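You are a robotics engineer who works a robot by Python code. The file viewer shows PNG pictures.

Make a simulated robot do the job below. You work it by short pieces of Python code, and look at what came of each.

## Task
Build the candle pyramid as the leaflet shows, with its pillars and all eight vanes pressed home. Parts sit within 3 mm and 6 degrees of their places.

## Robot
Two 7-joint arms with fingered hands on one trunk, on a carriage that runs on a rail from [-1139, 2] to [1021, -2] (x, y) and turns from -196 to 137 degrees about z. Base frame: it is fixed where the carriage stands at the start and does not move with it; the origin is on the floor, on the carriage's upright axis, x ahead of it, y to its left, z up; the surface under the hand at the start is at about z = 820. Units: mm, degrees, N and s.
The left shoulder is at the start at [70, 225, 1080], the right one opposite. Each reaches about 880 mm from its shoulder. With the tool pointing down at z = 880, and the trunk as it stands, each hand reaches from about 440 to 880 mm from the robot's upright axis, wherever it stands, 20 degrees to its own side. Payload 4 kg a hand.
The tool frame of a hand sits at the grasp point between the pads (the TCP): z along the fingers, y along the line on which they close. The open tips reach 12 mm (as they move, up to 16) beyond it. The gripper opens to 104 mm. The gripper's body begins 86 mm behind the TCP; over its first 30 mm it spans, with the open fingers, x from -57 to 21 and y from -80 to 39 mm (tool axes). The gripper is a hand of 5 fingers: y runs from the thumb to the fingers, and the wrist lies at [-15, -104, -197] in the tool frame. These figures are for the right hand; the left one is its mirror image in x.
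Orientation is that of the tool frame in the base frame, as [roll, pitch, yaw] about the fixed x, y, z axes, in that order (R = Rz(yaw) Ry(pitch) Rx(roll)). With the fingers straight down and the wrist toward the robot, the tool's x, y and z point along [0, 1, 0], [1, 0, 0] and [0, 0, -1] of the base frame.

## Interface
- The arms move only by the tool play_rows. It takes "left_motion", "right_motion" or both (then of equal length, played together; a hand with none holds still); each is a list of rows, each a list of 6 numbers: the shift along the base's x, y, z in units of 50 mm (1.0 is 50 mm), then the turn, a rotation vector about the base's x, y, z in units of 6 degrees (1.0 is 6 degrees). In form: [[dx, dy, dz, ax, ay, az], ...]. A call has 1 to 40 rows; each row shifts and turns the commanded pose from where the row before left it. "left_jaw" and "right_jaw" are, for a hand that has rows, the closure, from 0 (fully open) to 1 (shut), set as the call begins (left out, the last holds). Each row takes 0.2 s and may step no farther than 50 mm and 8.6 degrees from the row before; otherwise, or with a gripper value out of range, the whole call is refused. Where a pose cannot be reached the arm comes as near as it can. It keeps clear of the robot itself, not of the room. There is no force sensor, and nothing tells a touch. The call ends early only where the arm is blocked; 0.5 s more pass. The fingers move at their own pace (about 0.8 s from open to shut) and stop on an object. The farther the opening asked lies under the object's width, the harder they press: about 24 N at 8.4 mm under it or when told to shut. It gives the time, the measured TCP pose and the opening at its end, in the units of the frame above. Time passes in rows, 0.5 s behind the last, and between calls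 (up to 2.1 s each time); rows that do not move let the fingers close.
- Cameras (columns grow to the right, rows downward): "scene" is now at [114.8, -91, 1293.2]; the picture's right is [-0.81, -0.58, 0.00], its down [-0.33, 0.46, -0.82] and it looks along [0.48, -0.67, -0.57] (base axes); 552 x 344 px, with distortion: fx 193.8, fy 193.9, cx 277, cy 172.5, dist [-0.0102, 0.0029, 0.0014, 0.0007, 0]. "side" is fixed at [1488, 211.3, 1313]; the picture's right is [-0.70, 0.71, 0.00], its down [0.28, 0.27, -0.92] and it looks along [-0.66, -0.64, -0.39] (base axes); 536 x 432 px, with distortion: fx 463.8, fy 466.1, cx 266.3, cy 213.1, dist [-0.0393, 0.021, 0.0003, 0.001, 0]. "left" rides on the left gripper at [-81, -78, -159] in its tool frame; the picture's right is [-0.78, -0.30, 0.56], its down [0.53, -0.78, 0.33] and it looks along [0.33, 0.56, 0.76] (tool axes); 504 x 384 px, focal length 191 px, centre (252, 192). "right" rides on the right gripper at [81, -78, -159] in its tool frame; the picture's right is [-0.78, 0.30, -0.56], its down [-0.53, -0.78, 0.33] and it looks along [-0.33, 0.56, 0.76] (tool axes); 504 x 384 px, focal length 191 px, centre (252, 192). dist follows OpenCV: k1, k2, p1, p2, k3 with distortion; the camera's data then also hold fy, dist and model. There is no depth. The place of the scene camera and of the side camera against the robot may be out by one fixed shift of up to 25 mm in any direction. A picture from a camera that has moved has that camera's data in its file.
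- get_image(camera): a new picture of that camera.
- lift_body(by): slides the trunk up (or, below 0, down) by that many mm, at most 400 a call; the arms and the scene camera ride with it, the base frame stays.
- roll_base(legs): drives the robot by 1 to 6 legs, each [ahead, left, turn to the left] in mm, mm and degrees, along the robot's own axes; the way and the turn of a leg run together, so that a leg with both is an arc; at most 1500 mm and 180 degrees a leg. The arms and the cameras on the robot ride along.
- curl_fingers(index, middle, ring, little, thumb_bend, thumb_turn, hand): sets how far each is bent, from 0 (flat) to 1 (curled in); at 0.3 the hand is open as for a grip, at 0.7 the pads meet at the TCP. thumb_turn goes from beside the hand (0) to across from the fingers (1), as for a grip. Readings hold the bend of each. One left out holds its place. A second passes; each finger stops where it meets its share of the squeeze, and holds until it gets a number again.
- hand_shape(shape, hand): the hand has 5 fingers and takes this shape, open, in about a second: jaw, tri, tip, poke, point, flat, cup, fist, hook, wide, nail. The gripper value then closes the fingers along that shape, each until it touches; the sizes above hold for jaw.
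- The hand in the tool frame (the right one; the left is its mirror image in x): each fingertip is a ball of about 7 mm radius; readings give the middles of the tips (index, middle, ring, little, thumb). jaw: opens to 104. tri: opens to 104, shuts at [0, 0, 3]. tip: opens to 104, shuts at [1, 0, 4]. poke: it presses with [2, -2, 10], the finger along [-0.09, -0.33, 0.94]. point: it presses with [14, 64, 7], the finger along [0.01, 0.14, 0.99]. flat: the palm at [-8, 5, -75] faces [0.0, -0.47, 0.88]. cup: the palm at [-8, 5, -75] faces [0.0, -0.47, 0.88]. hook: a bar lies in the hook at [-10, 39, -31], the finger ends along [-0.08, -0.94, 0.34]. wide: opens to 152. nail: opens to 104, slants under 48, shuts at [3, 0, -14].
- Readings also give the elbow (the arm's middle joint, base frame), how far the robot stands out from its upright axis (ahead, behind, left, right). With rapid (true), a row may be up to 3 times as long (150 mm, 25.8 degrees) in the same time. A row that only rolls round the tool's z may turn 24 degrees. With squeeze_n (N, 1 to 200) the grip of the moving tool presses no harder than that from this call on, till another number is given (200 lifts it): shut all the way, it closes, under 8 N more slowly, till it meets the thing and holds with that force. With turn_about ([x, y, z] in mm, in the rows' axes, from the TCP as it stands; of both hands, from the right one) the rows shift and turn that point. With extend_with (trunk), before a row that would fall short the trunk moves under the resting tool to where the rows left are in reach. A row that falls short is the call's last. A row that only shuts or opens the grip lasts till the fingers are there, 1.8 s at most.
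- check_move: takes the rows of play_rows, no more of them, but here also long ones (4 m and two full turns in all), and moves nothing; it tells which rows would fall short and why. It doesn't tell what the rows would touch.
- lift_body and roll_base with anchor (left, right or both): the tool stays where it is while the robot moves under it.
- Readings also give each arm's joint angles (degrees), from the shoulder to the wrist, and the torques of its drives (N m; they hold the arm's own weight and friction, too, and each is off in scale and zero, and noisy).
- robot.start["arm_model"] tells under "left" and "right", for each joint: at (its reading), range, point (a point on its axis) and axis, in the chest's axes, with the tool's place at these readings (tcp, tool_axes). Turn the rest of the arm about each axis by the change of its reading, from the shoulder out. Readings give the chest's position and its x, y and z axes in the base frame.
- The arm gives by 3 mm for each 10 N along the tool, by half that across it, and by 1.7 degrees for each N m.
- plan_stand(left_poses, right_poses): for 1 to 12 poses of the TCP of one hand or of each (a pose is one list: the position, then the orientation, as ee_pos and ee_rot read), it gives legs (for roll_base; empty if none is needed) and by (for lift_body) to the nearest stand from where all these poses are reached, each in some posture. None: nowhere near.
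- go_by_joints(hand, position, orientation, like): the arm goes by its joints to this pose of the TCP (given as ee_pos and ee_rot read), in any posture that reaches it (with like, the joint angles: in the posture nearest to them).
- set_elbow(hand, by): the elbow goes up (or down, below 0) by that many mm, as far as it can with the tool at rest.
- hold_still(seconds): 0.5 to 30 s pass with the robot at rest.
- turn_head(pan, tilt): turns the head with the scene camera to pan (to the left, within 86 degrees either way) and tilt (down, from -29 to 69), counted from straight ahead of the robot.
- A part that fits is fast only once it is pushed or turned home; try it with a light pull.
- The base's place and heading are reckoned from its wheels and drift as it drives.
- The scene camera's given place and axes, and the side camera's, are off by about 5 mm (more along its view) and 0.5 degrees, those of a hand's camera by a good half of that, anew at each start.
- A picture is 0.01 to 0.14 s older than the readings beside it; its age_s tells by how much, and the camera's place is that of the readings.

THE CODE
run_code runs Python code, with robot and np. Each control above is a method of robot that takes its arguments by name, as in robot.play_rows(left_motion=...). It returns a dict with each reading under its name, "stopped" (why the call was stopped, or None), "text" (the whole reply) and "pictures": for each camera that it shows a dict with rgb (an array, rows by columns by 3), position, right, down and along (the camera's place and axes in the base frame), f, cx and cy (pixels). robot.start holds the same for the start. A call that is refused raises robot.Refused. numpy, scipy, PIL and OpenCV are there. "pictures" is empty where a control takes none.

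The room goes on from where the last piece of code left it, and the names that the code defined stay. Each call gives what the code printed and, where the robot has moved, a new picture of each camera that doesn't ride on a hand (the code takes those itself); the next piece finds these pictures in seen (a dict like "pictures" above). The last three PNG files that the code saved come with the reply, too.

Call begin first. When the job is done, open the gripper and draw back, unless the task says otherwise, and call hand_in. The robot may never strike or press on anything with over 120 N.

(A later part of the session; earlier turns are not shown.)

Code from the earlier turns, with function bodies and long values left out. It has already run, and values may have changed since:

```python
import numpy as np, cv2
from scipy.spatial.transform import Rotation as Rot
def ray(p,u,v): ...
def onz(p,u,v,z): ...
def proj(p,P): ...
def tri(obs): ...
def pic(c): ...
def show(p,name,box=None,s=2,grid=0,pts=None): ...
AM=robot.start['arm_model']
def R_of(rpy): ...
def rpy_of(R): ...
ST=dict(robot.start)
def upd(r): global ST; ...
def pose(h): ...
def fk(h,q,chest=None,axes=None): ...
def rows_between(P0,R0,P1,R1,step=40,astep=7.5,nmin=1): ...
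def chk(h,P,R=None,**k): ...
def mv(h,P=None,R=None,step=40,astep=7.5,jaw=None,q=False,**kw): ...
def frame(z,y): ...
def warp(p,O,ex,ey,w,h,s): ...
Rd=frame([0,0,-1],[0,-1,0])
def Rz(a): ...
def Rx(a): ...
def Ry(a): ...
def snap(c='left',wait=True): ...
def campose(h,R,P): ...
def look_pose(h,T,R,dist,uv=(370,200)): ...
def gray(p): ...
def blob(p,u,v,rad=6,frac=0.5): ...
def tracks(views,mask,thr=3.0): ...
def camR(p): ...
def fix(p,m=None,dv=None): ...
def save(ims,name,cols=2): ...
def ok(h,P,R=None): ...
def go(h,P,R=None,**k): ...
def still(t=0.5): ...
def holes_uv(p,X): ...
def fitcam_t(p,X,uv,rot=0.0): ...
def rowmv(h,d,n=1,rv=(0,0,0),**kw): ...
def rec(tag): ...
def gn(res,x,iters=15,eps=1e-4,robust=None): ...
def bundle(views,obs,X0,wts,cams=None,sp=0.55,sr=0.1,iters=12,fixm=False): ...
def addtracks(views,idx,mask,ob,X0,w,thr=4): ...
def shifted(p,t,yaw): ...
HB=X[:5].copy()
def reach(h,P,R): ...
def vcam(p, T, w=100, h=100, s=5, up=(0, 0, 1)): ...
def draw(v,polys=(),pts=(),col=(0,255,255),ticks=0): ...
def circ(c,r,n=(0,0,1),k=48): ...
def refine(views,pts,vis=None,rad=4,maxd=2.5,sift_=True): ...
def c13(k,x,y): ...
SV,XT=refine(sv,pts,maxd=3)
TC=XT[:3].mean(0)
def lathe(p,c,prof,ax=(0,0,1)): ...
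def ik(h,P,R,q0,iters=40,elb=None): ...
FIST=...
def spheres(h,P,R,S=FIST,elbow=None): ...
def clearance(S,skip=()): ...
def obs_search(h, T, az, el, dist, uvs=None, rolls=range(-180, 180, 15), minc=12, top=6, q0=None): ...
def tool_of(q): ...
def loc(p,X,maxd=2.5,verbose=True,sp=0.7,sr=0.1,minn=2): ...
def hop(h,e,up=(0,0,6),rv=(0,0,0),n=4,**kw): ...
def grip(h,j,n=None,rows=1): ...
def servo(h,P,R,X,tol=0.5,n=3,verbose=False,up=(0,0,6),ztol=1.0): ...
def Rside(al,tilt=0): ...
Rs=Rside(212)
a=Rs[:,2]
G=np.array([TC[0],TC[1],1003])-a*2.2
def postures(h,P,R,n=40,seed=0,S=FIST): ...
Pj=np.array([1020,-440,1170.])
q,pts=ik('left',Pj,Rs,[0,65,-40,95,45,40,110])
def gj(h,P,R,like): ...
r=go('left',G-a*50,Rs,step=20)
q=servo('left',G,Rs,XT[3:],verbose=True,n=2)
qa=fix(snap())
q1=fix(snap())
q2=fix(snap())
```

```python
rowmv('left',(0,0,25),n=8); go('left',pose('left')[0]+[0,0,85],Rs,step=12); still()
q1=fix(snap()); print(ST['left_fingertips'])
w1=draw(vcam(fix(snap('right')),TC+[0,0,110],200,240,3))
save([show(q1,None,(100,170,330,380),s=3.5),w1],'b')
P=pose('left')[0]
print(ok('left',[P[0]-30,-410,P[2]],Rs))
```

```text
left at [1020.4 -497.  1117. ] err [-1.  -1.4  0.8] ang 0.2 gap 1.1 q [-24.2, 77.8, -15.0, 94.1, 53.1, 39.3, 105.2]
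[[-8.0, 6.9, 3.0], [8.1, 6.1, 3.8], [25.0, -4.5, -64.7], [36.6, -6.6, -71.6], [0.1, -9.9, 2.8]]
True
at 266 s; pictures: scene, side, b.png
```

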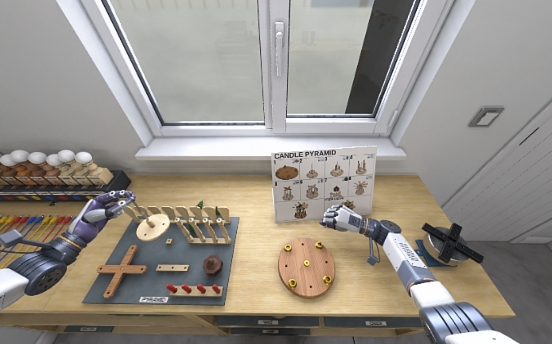

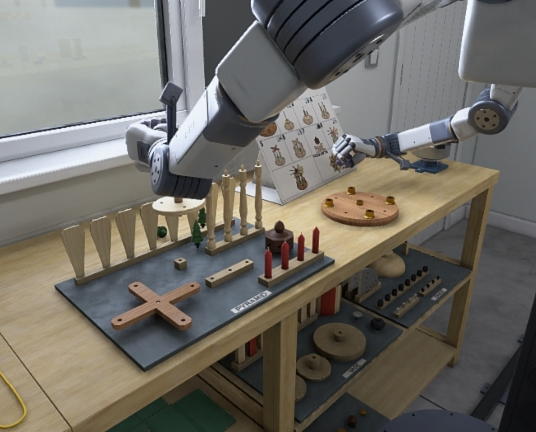

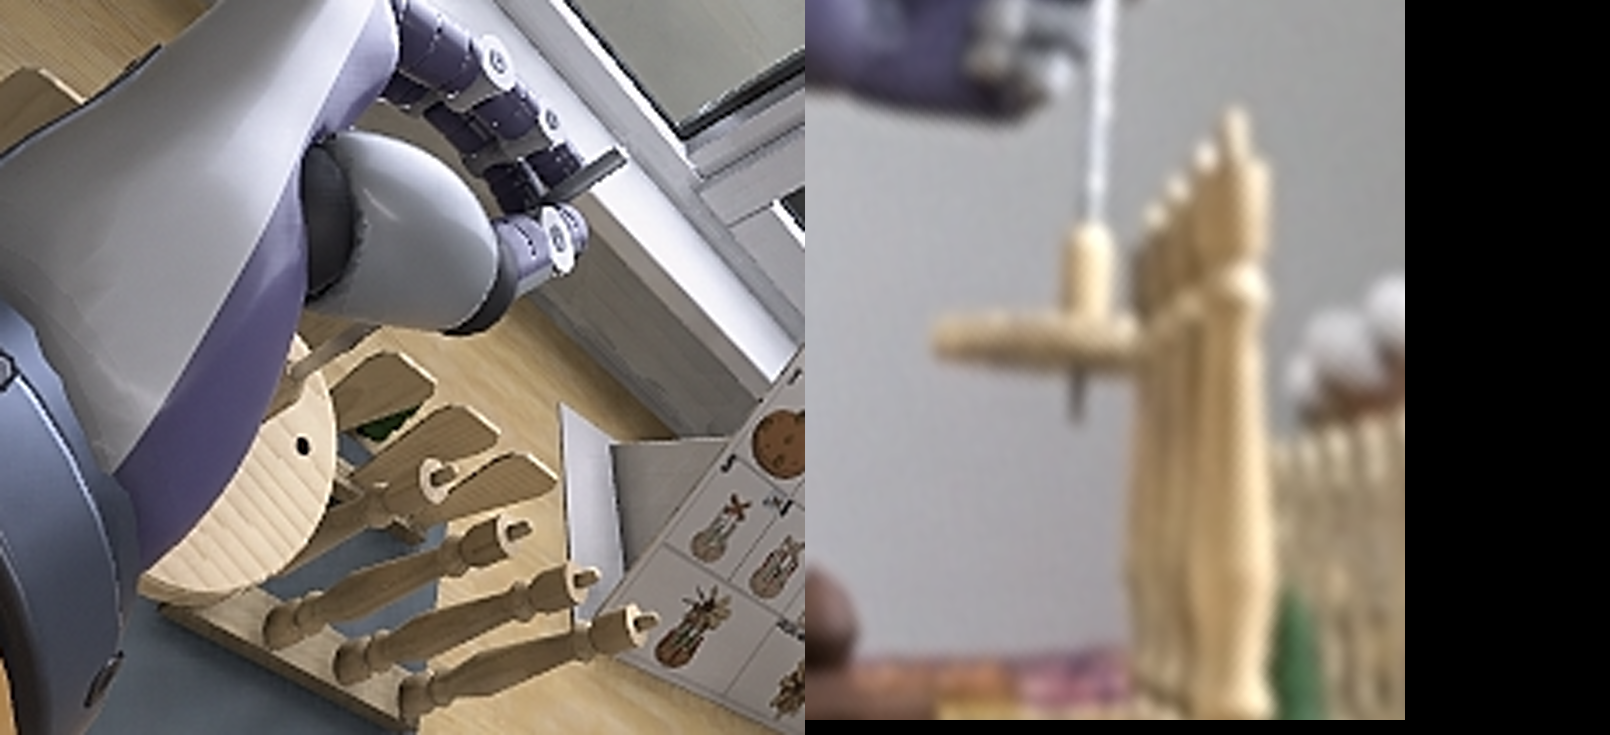

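```python
go('left',[990,-410,1117],Rs,step=15)
r=go('left',[700,-410,1117],Rside(190),step=20,astep=3); print(r['left_elbow'],r['left_fingertips'])
Rs2=Rside(170)
r=go('left',[501,-418,1100],Rs2,step=20,astep=3); print(r['left_elbow'])
r=go('left',[501,-418,1050],Rs2,step=10); still(1); print(r['left_elbow'],r['left_fingertips'])
ql=fix(snap()); qr=fix(snap('right'))
vr=vcam(qr,[498,-418,920],160,200,5)
save([show(ql,None,(100,170,330,380),s=4,pts=HB),draw(vr,[np.array([[498.2,-417.7,851],[498.2,-417.7,1100]])],pts=HB,ticks=50)],'b')
```

```text
left at [ 991.2 -409.6 1117.9] err [1.2 0.4 0.9] ang 0.1 gap 2.1 q [-64.2, 71.0, 18.3, 107.7, 51.8, 40.9, 97.9]
left at [ 699.7 -408.5 1115. ] err [-0.3  1.5 -2. ] ang 0.6 gap 1.0 q [-12.7, 52.5, -30.1, 122.7, 38.1, 10.0, 86.6]
[1085.4, -38.8, 1169.8] [[-8.2, 4.8, 3.0], [8.6, 2.4, 1.9], [25.0, -4.5, -64.7], [36.6, -6.6, -71.6], [-0.7, -3.1, 1.6]]
left at [ 500.  -418.8 1100.7] err [-1.  -0.8  0.7] ang 0.4 gap 1.0 q [23.5, 33.1, -65.3, 108.0, 36.6, 1.8, 88.3]
[991.1, -194.6, 1114.5]
left at [ 502.1 -418.9 1048.3] err [ 1.1 -0.9 -1.7] ang 0.3 gap 1.0 q [24.8, 32.2, -71.5, 99.1, 35.7, 11.8, 88.8]
[982.0, -200.3, 1114.7] [[-8.2, 4.8, 3.0], [8.6, 2.4, 1.9], [25.0, -4.5, -64.7], [36.6, -6.6, -71.6], [-0.7, -3.1, 1.6]]
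at 276 s; pictures: scene, side, b.png
```

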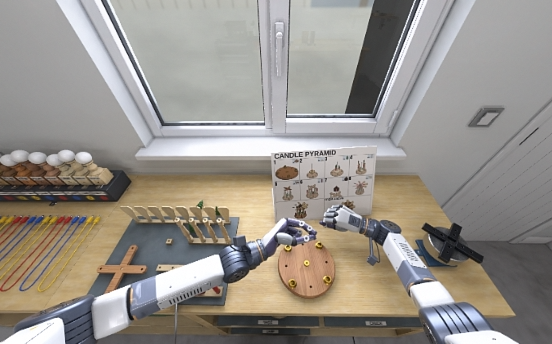

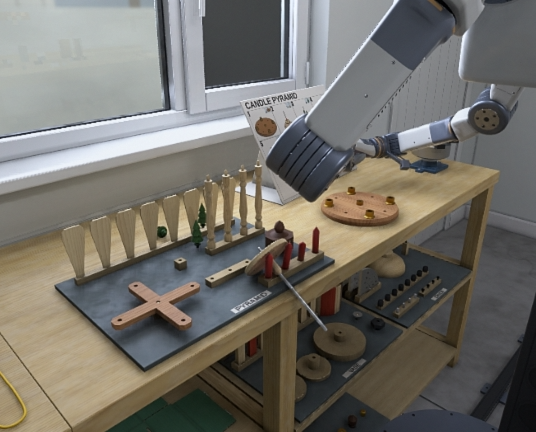

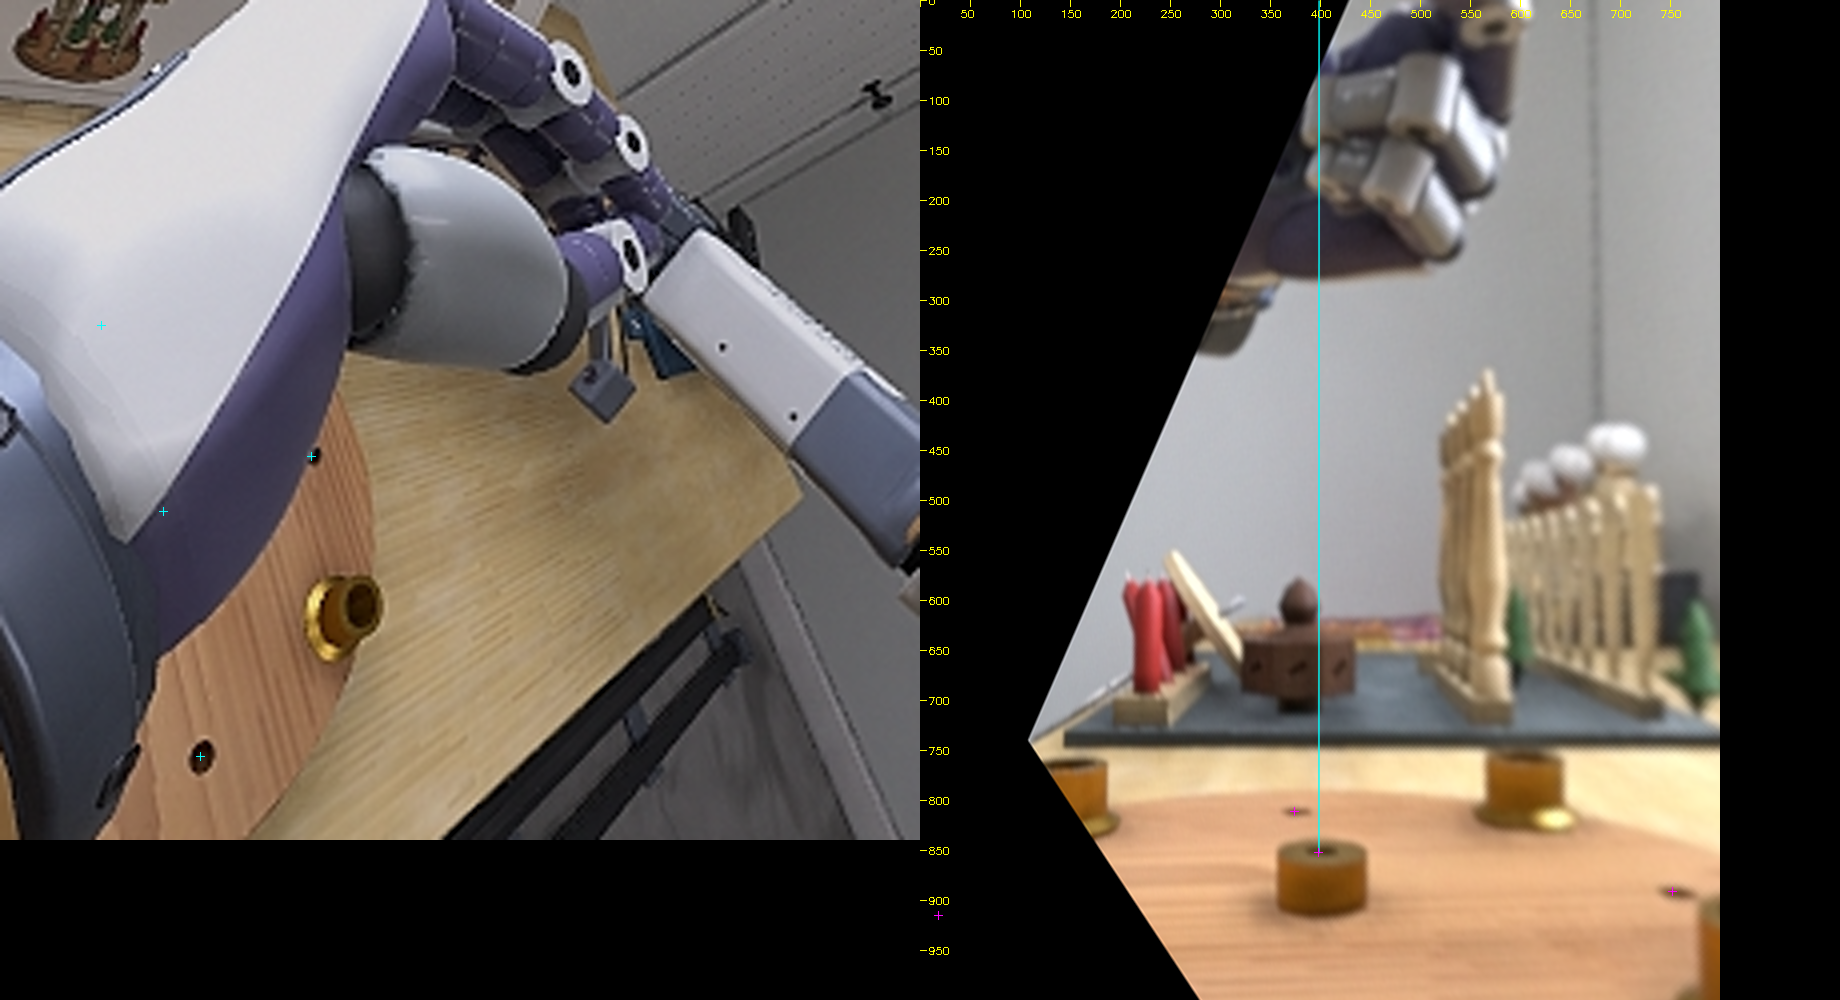

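```python
show(seen['side'],'a',(200,200,360,350),s=7,grid=20)
go('left',[560,-430,1130],Rs2,q=True)
print(postures('left',[850,-400,1100],Rz(-20)@Rd)[0][1])
R=Rz(-30)@Rd
print(chk('left',[600,-430,1130],R)[:200])
```

```text
mg 4 [   4.   71.  -16.  140. -132.   66. -145.] elbow [1138.  -95. 1265.] (112.6, 'pillars', 1)
mg 4 [  1.  67. -12. 140.  48. -69.  32.] elbow [1130.  -90. 1242.] (112.6, 'pillars', 1)
mg 4 [  65.   83.  -84.  140. -134.   53. -131.] elbow [1155. -122. 1357.] (112.6, 'pillars', 1)
mg 4 [ 27.  81. -44. 140.  47. -57.  44.] elbow [1153. -112. 1326.] (112.6, 'pillars', 1)
mg 4 [-59. 100.  37. 140.  43. -46.  58.] elbow [1151. -139. 1404.] (112.6, 'pillars', 1)
[   4.01   70.83  -16.35  139.92 -131.72   65.83 -145.11]
every row is in reach
left fingertips at the last pose, as now bent (base frame): [[590.0, -431.0, 1127.0], [606.0, -437.0, 1128.0], [622.0, -439.0, 1195.0], [634.0, -443.0, 1201.0], [600.0, -427.0, 1
at 277 s; pictures: scene, side, a.png
```

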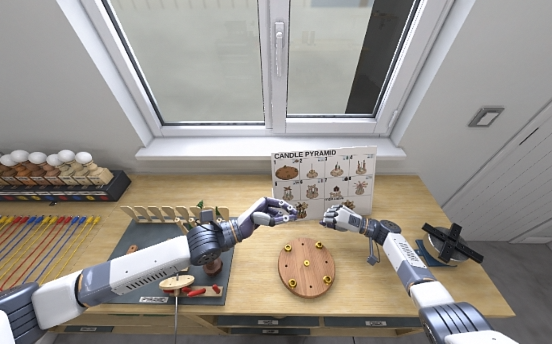

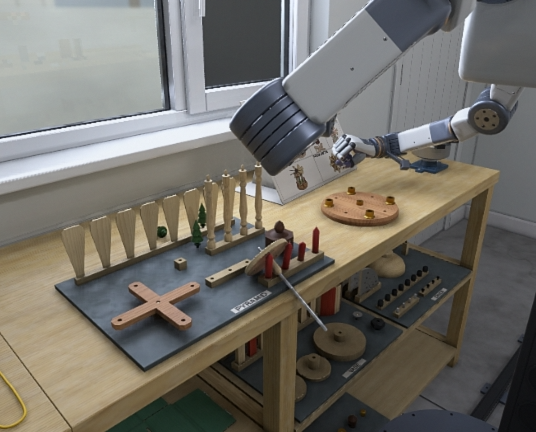

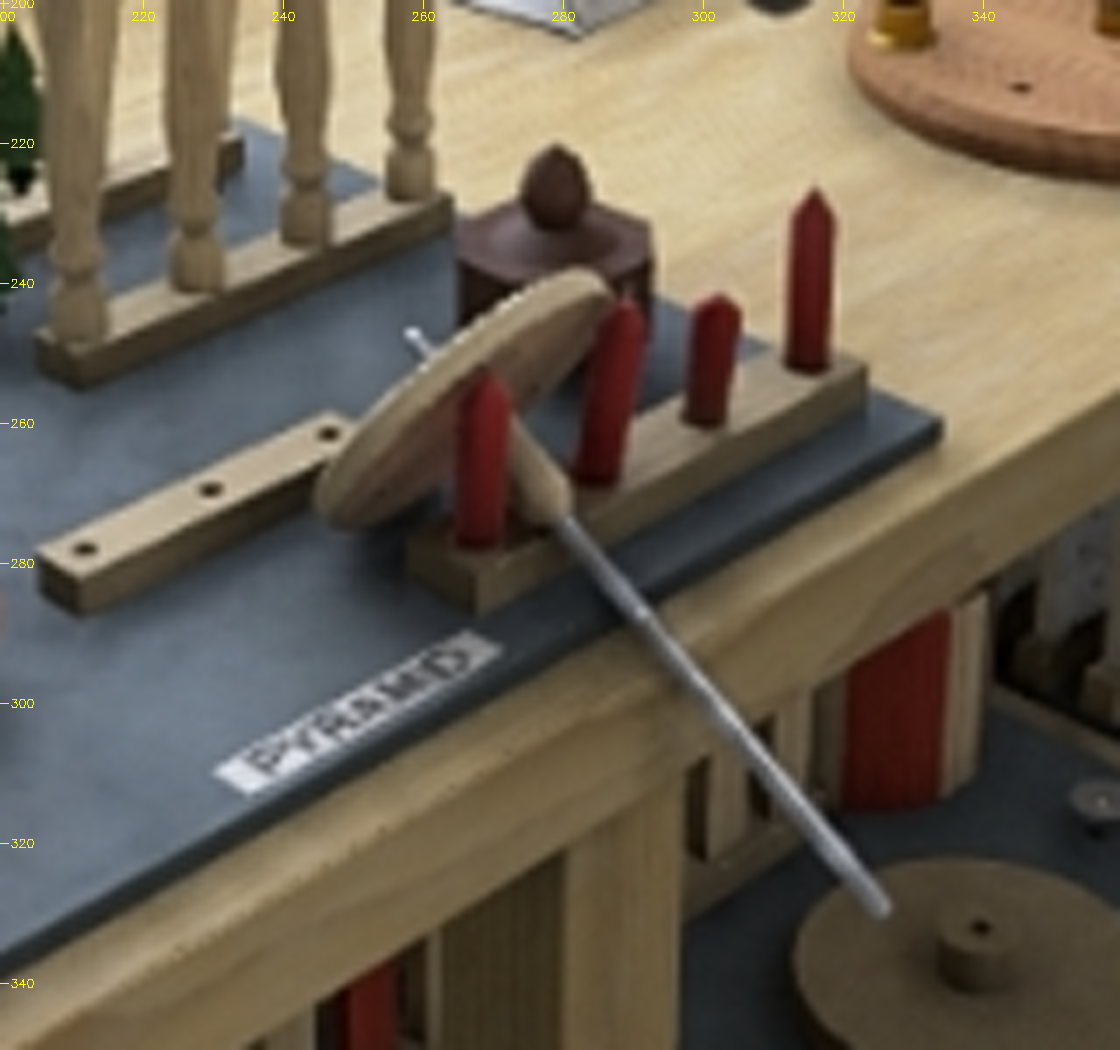

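```python
upd(robot.hand_shape(shape='fist',hand='left'))
r=go('left',[600,-430,1130],Rz(-30)@Rd); print(r['left_elbow'])
dv_=[]
for P,R in [([900,-470,1075],Rz(0)@Rx(15)@Rd),([960,-440,1050],Rz(-30)@Rx(20)@Rd),([1000,-380,1000],Rz(-20)@Rx(5)@Rd),([980,-370,980],Rz(5)@Rx(-15)@Rd)]:
    r=go('left',P,R); print(r['left_elbow']); still(); dv_.append(snap())
save([show(p,None,s=1.95,grid=20) for p in dv_],'a',2)
```

```text
left at [ 599.6 -428.7 1132.3] err [-0.4  1.3  2.3] ang 0.6 gap 0.1 q [85.3, 31.8, -96.2, 129.3, 45.3, -73.7, 74.4]
[984.6, -367.1, 1357.1]
left at [ 901.7 -470.7 1073.3] err [ 1.7 -0.7 -1.7] ang 0.6 gap 0.1 q [88.8, 70.7, -103.4, 117.9, 65.2, -63.4, 53.6]
[1134.2, -199.6, 1363.1]
left at [ 958.7 -439.5 1050.7] err [-1.3  0.5  0.7] ang 0.3 gap 0.1 q [85.9, 77.3, -104.8, 111.8, 80.1, -56.1, 6.6]
[1146.5, -162.2, 1369.5]
left at [ 998.7 -380.3 1000.9] err [-1.3 -0.3  0.9] ang 0.4 gap 0.1 q [75.5, 94.6, -110.9, 119.5, 61.1, -27.6, 17.7]
[1161.9, -57.4, 1375.3]
left at [ 979.5 -370.4  978.1] err [-0.5 -0.4 -1.9] ang 0.5 gap 0.1 q [80.5, 91.2, -138.0, 128.7, -27.8, -45.2, 113.2]
[1160.5, -70.8, 1366.0]
at 290 s; pictures: scene, side, a.png
```

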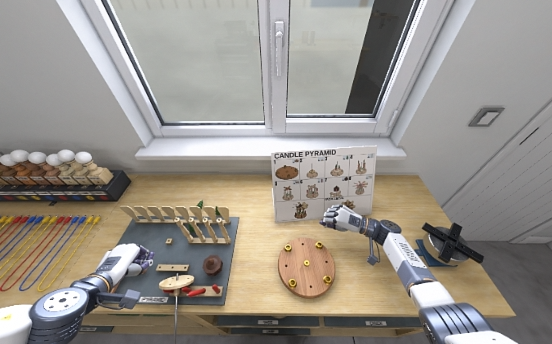

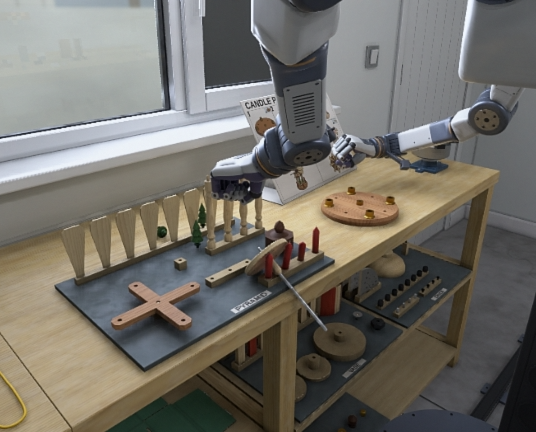

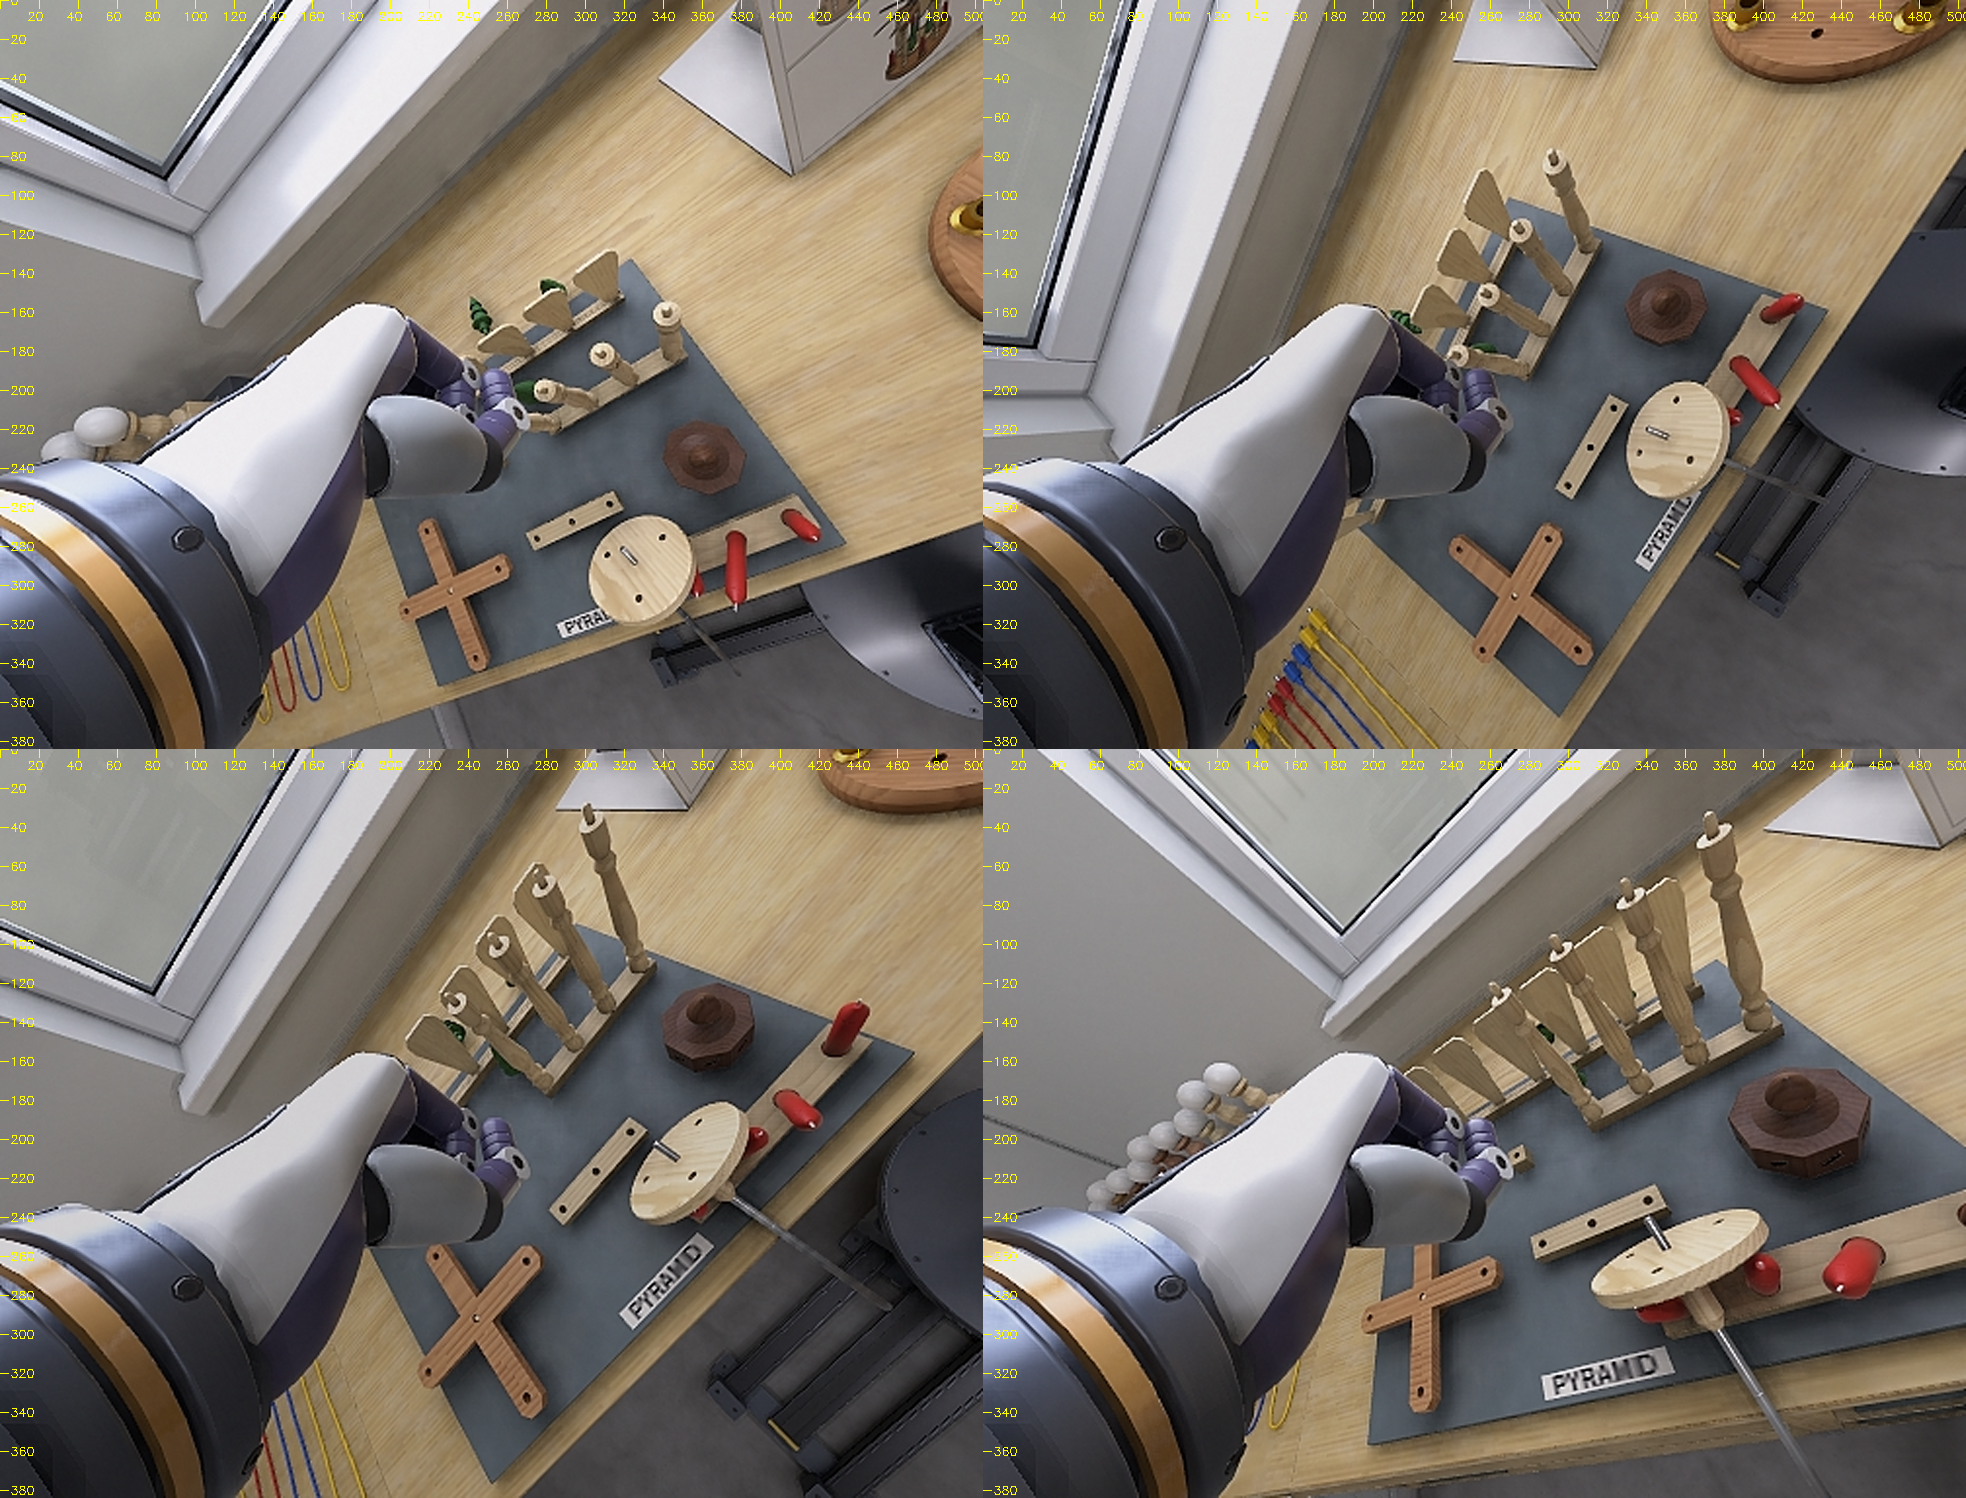

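```python
DV=[loc(p,XT[3:]) for p in dv_]
def c2(F,k,x,y,s=1.95,cols=2): return (F[k],(x-int(504*s+.5)*(k%cols))/s-0.25,(y-int(384*s+.5)*(k//cols))/s-0.25)
hs=[]
for o in ([(0,662,538),(1,1676,400),(2,698,1122),(3,1719,1222)],[(0,607,554),(1,1646,452),(2,647,1181),(3,1629,1255)],[(0,639,598),(1,1690,460),(2,692,1176),(3,1657,1270)]):
    oo=[c2(DV,*a) for a in o]; oo=[(p,*blob(p,u,v,3)[:2]) for p,u,v in oo]; X,e=tri(oo); print(X,e); hs.append(X)
hs=np.array(hs); Dc=hs.mean(0); s_=np.cross(hs[1]-hs[0],hs[2]-hs[0]); s_/=np.linalg.norm(s_); s_*=np.sign(s_[1]); print(Dc,s_,np.linalg.norm(hs-Dc,axis=1))
print(tri([c2(DV,0,739,675),c2(DV,2,893,1309),c2(DV,1,1826,500)]))
print(tri([c2(DV,0,621,547),c2(DV,2,654,1141),c2(DV,1,1646,428),c2(DV,3,1647,1217)]))
save([draw(vcam(p,Dc,150,150,5,up=-s_),[circ(Dc,50,s_),circ(Dc+10*s_,50,s_),circ(Dc+40*s_,7,s_),np.array([Dc-20*s_,Dc+181*s_])]) for p in DV[2:]],'a')
```

```text
loc n 6 dv [ 0.75 -0.15  0.07 -0.04 -0.11  0.01] res [0.19 0.08 0.11 0.1  0.16 0.14]
loc n 6 dv [-0.65 -0.36  0.68 -0.06 -0.01 -0.01] res [0.02 0.07 0.15 0.08 0.21 0.19]
loc n 5 dv [ 0.08  0.59  1.21  0.03 -0.08  0.07] res [0.07 0.06 0.11 0.15 0.1 ]
loc n 5 dv [-0.12  1.33  1.13  0.03 -0.1   0.14] res [0.17 0.08 0.04 0.07 0.14]
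[ 891.04 -360.7   868.25] [0.3, 0.3, 0.3, 0.9]
[ 946.26 -364.25  866.54] [1.4, 0.5, 2.4, 2.3]
[ 927.37 -334.25  903.31] [0.2, 0.2, 0.1, 0.2]
[ 921.56 -353.06  879.36] [ 0.03  0.78 -0.62] [33.37 30.   31.  ]
(array([ 911.88, -204.75,  777.68]), [1.1, 1.3, 1.5])
(array([ 923.  , -369.86,  887.39]), [0.4, 0.6, 0.4, 0.4])
at 290 s; pictures: a.png
```

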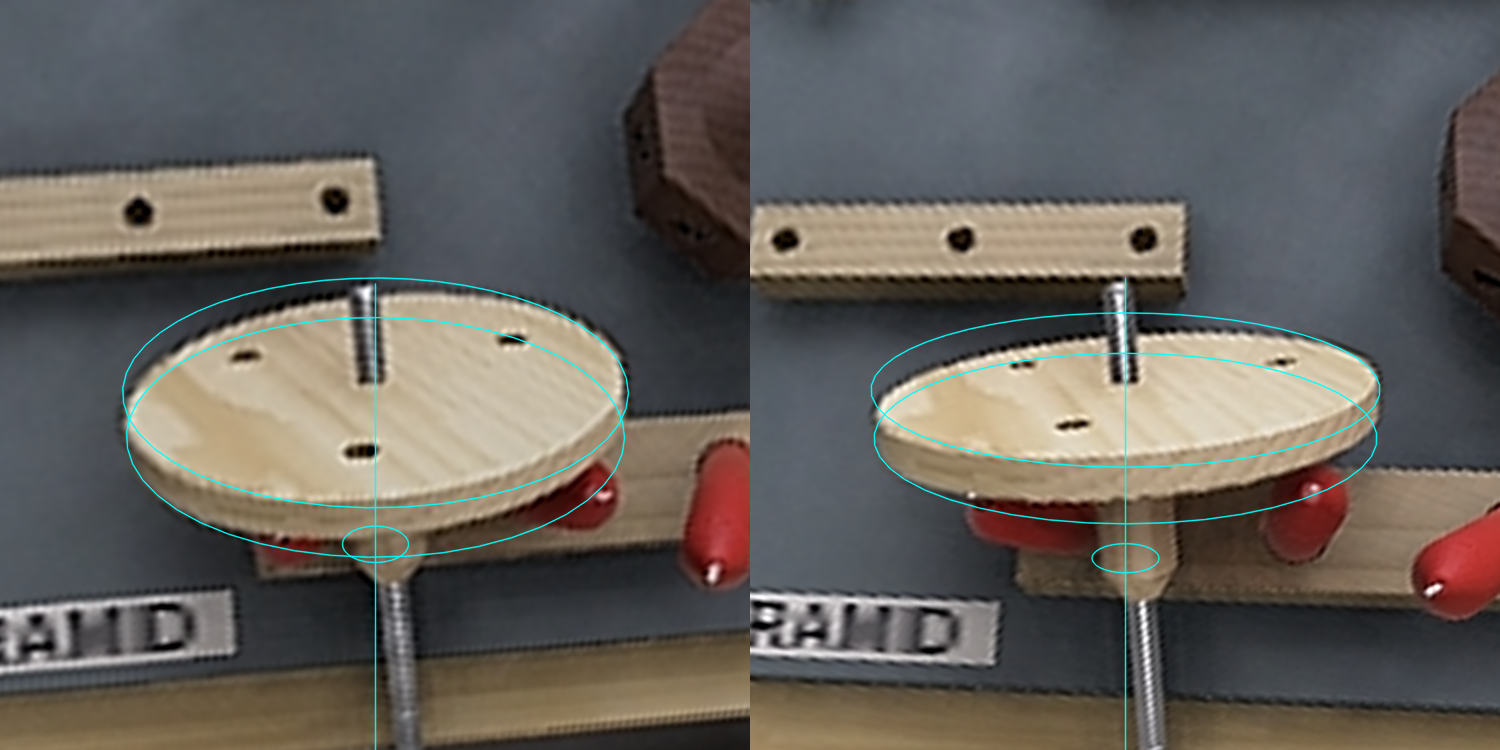

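```python
tip_=np.array([923,-369.86,887.39]); s_=np.array([911.88,-204.75,777.68])-tip_; s_/=np.linalg.norm(s_); Dc=tip_+s_*((hs[0]+hs[2])/2-tip_)@s_*s_ if False else tip_+s_*(((hs[0]+hs[2])/2-tip_)@s_)
print(s_,Dc,np.linalg.norm(Dc-tip_))
save([draw(vcam(p,Dc,150,150,5,up=-s_),[circ(Dc,50,s_),circ(Dc+10*s_,50,s_),circ(Dc+38*s_,7,s_),np.array([Dc-18*s_,Dc+181*s_])]) for p in DV[2:]],'a')
u_=np.array([0,0,1.])-s_*s_[2]; u_/=np.linalg.norm(u_)
Rg=frame(-u_,-s_); Gd=Dc+5*s_+u_*(36+3); print(Gd,Rg)
TRI=np.array([[0,20,-5,22],[0,-22,-5,16],[0,35,-40,22],[-30,15,-45,30],[0,-35,-50,22],[-30,-15,-70,35],[-15,-20,-95,45],[-15,-60,-135,42],[-15,-104,-197,54],[81,-78,-159,26],[45,-92,-180,18]],float)
postures('left',Gd,Rg,S=TRI[4:]);
for al in (180,210,240,270):
    R=frame([np.cos(np.radians(al)),np.sin(np.radians(al)),0],[0,0,-1]); print(al); postures('left',np.array([530,-420,960])-39*R[:,2],R,n=25,S=TRI)
```

```text
[-0.06  0.83 -0.55] [ 921.86 -353.    876.18] 20.28014717823704
[ 920.14 -327.34  905.93] [[ 1.    0.06  0.04]
 [ 0.07 -0.83 -0.55]
 [-0.    0.55 -0.83]]
mg 28 [  9.  70. -90. 116. 114.  73. -49.] elbow [1135.  -90. 1249.] (20.7, 'candles', 1)
mg 28 [-30.  63. -42. 116. 107.  56. -55.] elbow [1118.    2. 1229.] (20.7, 'candles', 1)
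mg 25 [-41.  55. -26. 116. -77. -46. 121.] elbow [1094.   49. 1215.] (20.7, 'candles', 1)
mg 17 [-49.  34.  -5. 116.  95.  23. -65.] elbow [1009.  130. 1178.] (20.7, 'candles', 1)
mg 13 [ -47.   12.   10.  116.  151.   -1. -134.] elbow [ 893.  162. 1141.] (20.7, 'candles', 1)
mg 7 [-37. -16.  32. 116.  82. -32. -84.] elbow [ 737.  114. 1106.] (20.7, 'candles', 1)
mg 7 [-37. -16.  32. 116. -98.  32.  96.] elbow [ 735.  113. 1105.] (20.7, 'candles', 1)
180
mg 46 [ 26.  36. -62.  98. -95.  44. -60.] elbow [1007. -203. 1128.] (36.6, 'pillars', 9)
mg 46 [ 53.  40. -98.  98. 106. -22. 116.] elbow [1025. -284. 1211.] (36.6, 'pillars', 9)
mg 46 [ 14.  28. -43.  98.  75. -58. 117.] elbow [ 970. -158. 1086.] (36.6, 'pillars', 9)
mg 46 [  10.   23.  -36.   98. -109.   64.  -65.] elbow [ 946. -139. 1071.] (36.6, 'pillars', 9)
mg 46 [ 45.  40. -88.  98. -81.  28. -61.] elbow [1026. -263. 1188.] (36.6, 'pillars', 9)
mg 32 [  65.   37. -115.   98.  -49.   13.  -80.] elbow [1013. -320. 1251.] (36.6, 'pillars', 9)
mg 12 [  79.   29. -135.   98.   40.   11. -158.] elbow [ 974. -364. 1305.] (36.6, 'pillars', 9)
mg 3 [  83.   24. -144.   98. -116.  -17.    3.] elbow [ 948. -381. 1327.] (36.6, 'pillars', 9)
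210
mg 30 [  54.   37. -113.  114.  -16.  -31. -105.] elbow [1014. -291. 1207.] (43.0, 'plate', 2)
mg 19 [ -13.   13.  -28.  114. -145.   51.  -39.] elbow [ 889.  -13. 1051.] (43.0, 'plate', 2)
mg 10 [  66.   32. -128.  114.  154.   36.   95.] elbow [ 988. -335. 1245.] (43.0, 'plate', 2)
mg 5 [  16.   38.  -68.  114.   19.  -32. -167.] elbow [1015. -155. 1113.] (43.0, 'plate', 2)
240
mg 29 [  37.   25. -105.  115.  -23.  -70.  -95.] elbow [ 946. -257. 1124.] (43.0, 'plate', 2)
mg 29 [  -0.   21.  -65.  115.  -27.  -54. -133.] elbow [ 928.  -77. 1056.] (43.0, 'plate', 2)
mg 11 [ -0.  21. -64. 115. 153.  54.  47.] elbow [ 928.  -77. 1056.] (43.0, 'plate', 2)
mg 5 [-36. -18. -22. 115.  -2. -37. 147.] elbow [ 706.  102. 1109.] (43.0, 'plate', 2)
270
mg 22 [  -7.   -1.  -64.  100.  -54.  -73. -114.] elbow [ 799.  -37. 1041.] (43.0, 'plate', 2)
mg 19 [ 23.   6. -93. 100. -30. -96. -90.] elbow [ 835. -202. 1066.] (43.0, 'plate', 2)
mg 17 [-16.  -6. -55. 100. 120.  64.  60.] elbow [ 770.   10. 1052.] (43.0, 'plate', 2)
mg 2 [  71.  -21. -141.  100. -153.   97.  148.] elbow [ 691. -363. 1264.] (43.0, 'plate', 2)
at 290 s; pictures: a.png
```

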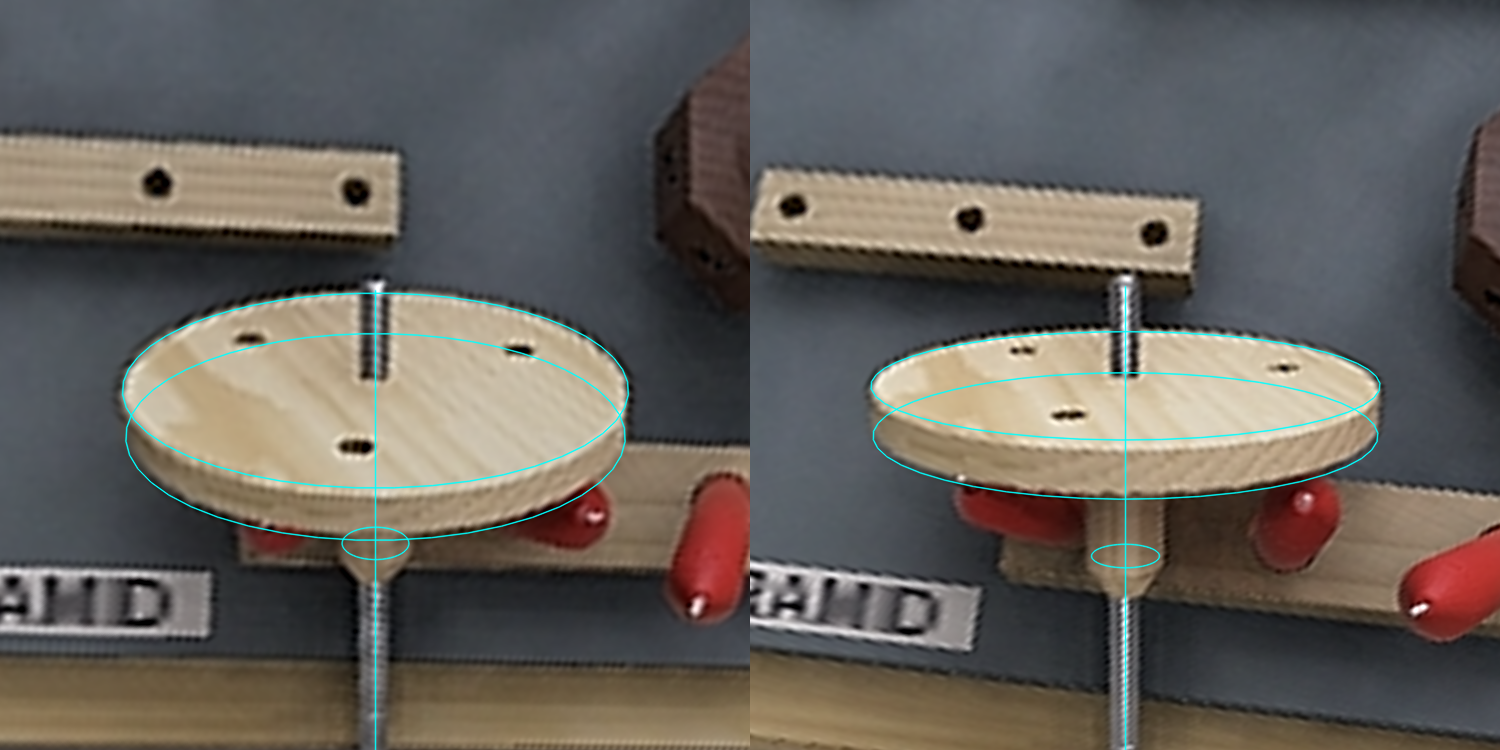

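```python
Dc=Dc+1.3*s_
u2=Rot.from_rotvec(s_*np.radians(-8)).as_matrix()@u_; print(u_,u2)
Rg=frame(-u2,-s_); Gd=Dc+4.5*s_+u2*(40+3); print(Gd)
go('left',[970,-350,1010],q=True)
upd(robot.hand_shape(shape='tri',hand='left')); grip('left',0.72)
r=go('left',Gd+u2*55,Rg,step=20); print(r['left_elbow']); still()
def chkpath(h,wps):
    P0,R0=pose(h); rows=[]
    for P,R in wps: rows+=rows_between(P0,R0,P,R,step=150,astep=20); P0,R0=np.array(P,float),R
    return robot.check_move(**{h+'_motion':rows})['text']
def Rpal(yaw,pitch): return Rz(yaw)@Rx(pitch)@Rd
W=[(Gd,Rg),(Gd+[0,-10,110],Rg),([800,-400,1060],Rpal(10,-10)),([680,-420,1050],Rpal(30,25)),([600,-420,1020],Rpal(60,60)),([545,-418,980],Rpal(90,90)),([541,-418,950],Rpal(90,90))]
print(Rpal(90,90)); print(chkpath('left',W))
q=loc(snap(),XT[3:]); show(q,'a',(200,150,380,330),s=6,pts=[Gd,Dc,*circ(Dc,50,s_,24)])
```

```text
[-0.04  0.55  0.83] [-0.18  0.54  0.83]
[ 913.99 -325.1   908.47]
gap 30.2 tips [[-8.0, 20.7, 2.9], [9.0, 20.9, 2.9], [24.6, -7.5, -55.6], [36.2, -7.8, -61.6], [-0.4, -20.8, 2.4]]
left at [ 906.9 -296.3  952.7] err [ 2.57 -0.71 -1.16] ang 0.5 gap 29.1 q [34.1, 68.2, -122.7, 127.5, -59.6, -94.5, 122.1]
[1131.3, -137.2, 1257.3]
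[[ 0.  0. -1.]
 [ 1. -0.  0.]
 [ 0. -1. -0.]]
left hand would fall short: row 3, 4, 5, 6, 7 (row 3: joint 4 at its end (1 is at the shoulder); short by 21.0 mm and 4.0 degrees; another posture of the arm reaches the last pose; with extend_with the robot looks for a place from which the rows are in reach)
left fingertips at the last pose, as now bent (base frame): [[535.0, -427.0, 929.0], [537.0, -409.0, 930.0], [595.0, -394.0, 958.0], [602.0, -382.0, 959.0], [537.0, -418.0, 974.0]]
loc: too few 1
at 298 s; pictures: scene, side, a.png
```

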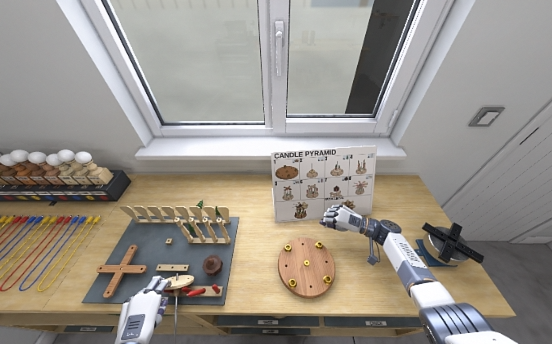

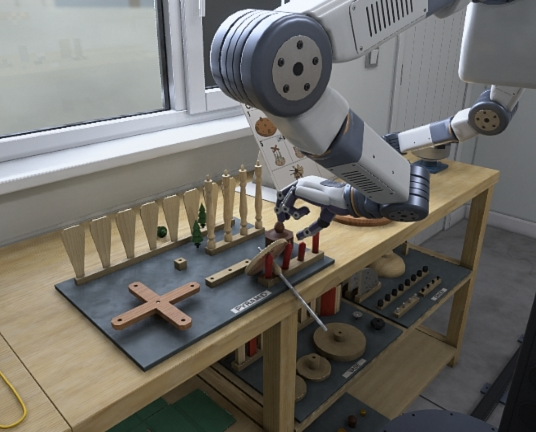

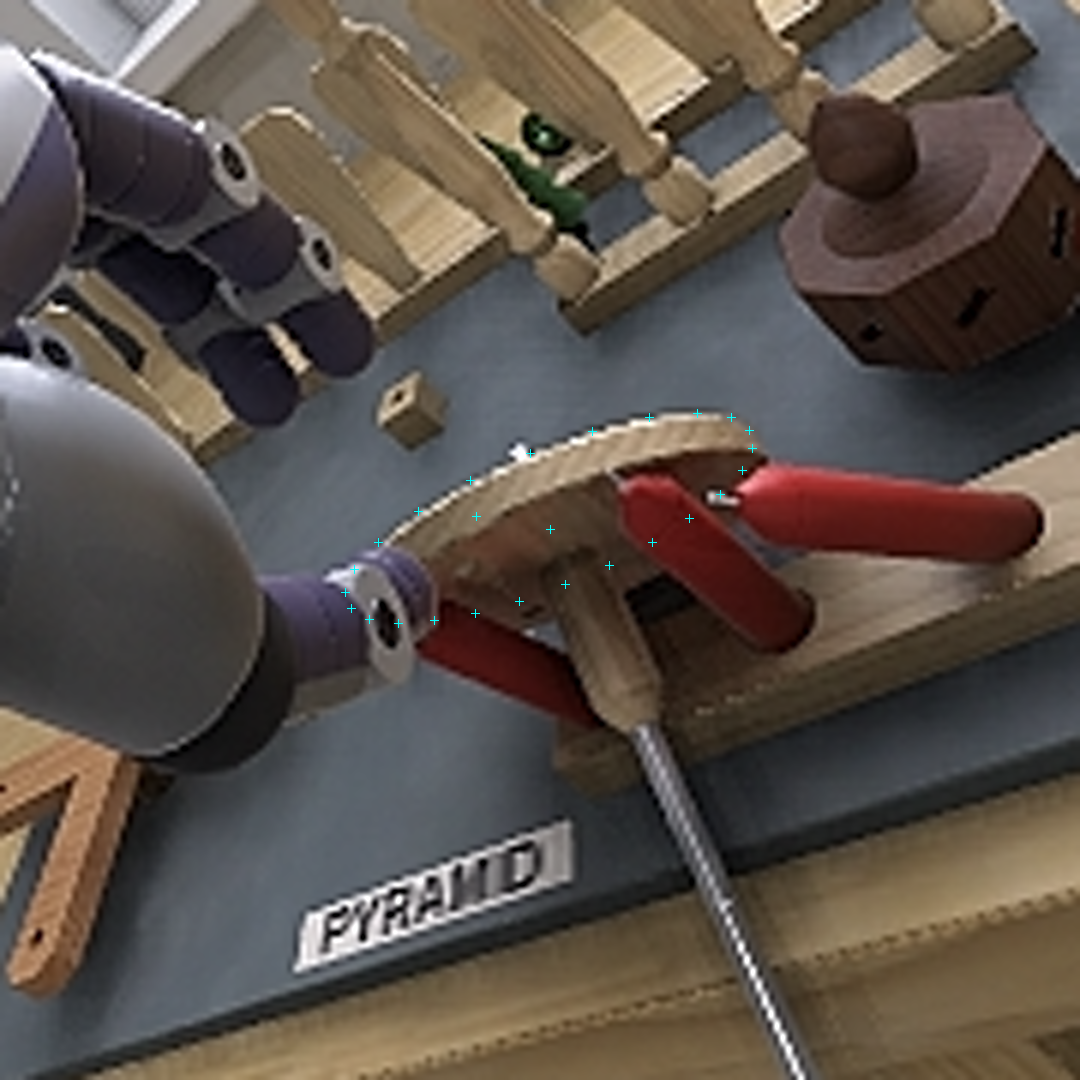

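```python
for W in ([(Gd,Rg),(Gd+[0,-25,110],Rg),([860,-405,1025],Rpal(0,-20)),([760,-430,1020],Rpal(10,5)),([680,-440,1005],Rpal(30,35)),([600,-430,990],Rpal(60,65)),([545,-418,970],Rpal(90,90)),([541,-418,950],Rpal(90,90))],
          [(Gd,Rg),(Gd+[0,-25,110],Rg),([860,-405,1025],Rpal(-10,-20)),([740,-420,1020],Rpal(-20,0)),([660,-420,1000],Rpal(-10,30)),([620,-430,990],Rpal(40,55)),([580,-430,990],Rpal(70,75)),([545,-418,970],Rpal(90,90)),([541,-418,950],Rpal(90,90))]):
    print(chkpath('left',W)[:330])
```

```text
every row is in reach
left fingertips at the last pose, as now bent (base frame): [[535.0, -427.0, 928.0], [536.0, -409.0, 930.0], [595.0, -394.0, 957.0], [602.0, -382.0, 958.0], [537.0, -418.0, 974.0]]
every row is in reach
left fingertips at the last pose, as now bent (base frame): [[536.0, -427.0, 929.0], [537.0, -409.0, 930.0], [595.0, -393.0, 958.0], [602.0, -381.0, 959.0], [537.0, -418.0, 974.0]]
at 298 s; pictures: scene, side
```

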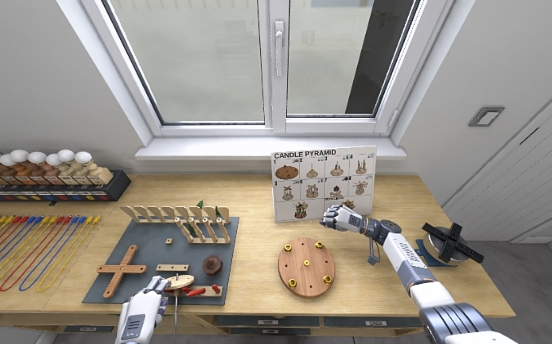

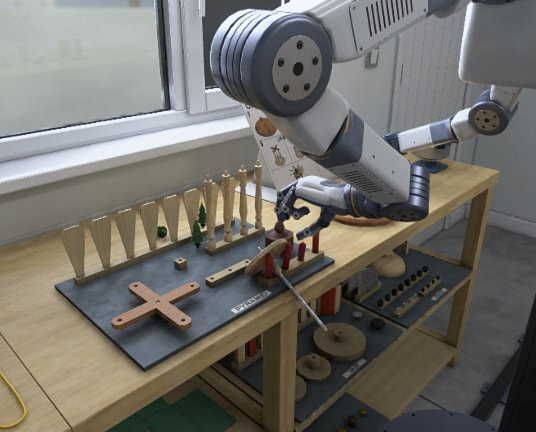

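```python
WP=[([860,-405,1025],Rpal(0,-20)),([760,-430,1020],Rpal(10,5)),([680,-440,1005],Rpal(30,35)),([600,-430,990],Rpal(60,65)),([545,-418,970],Rpal(90,90)),([541,-418,950],Rpal(90,90))]
Rpen=Ry(-17)@Rd
go('right',[380,-520,980],step=20,q=True)
r=go('right',[385,-418,976],Rpen); print(r['right_elbow'])
upd(robot.hand_shape(shape='tri',hand='right')); grip('right',0.68)
print(ok('right',[497,-418,976],Rpen),ok('right',[497,-418,890],Rpen))
go('left',Gd+u2*25,Rg,step=10); r=go('left',Gd,Rg,step=5); still()
q=fix(snap()); show(q,'a',(200,150,380,330),s=6,pts=[Gd,Dc,*circ(Dc,50,s_,24)])
print(tool_of(q)[0]-Gd,pose('left')[0]-Gd)
```

```text
right at [ 384.5 -419.9  977.5] err [-0.5 -1.9  1.5] ang 0.4 gap 0.2 q [-14.0, 29.3, -4.7, 126.9, 27.8, -65.9, 27.5]
[202.5, -22.3, 1089.9]
gap 31.5 tips [[9.8, 22.9, 4.1], [-9.1, 23.5, 4.1], [-25.0, -7.5, -55.2], [-36.4, -7.8, -62.1], [0.2, -24.4, 2.5]]
True True
left at [ 907.4 -310.8  928.7] err [-2.2   0.88 -0.4 ] ang 0.4 gap 29.1 q [32.7, 66.1, -119.0, 122.6, -57.2, -91.3, 123.5]
left at [ 915.8 -326.1  907.3] err [ 1.81 -1.   -1.17] ang 0.3 gap 29.1 q [32.7, 64.1, -117.4, 117.7, -55.3, -89.4, 125.3]
[ 0.26 -1.51  0.02] [ 1.81 -0.6  -1.07]
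at 309 s; pictures: scene, side, a.png
```

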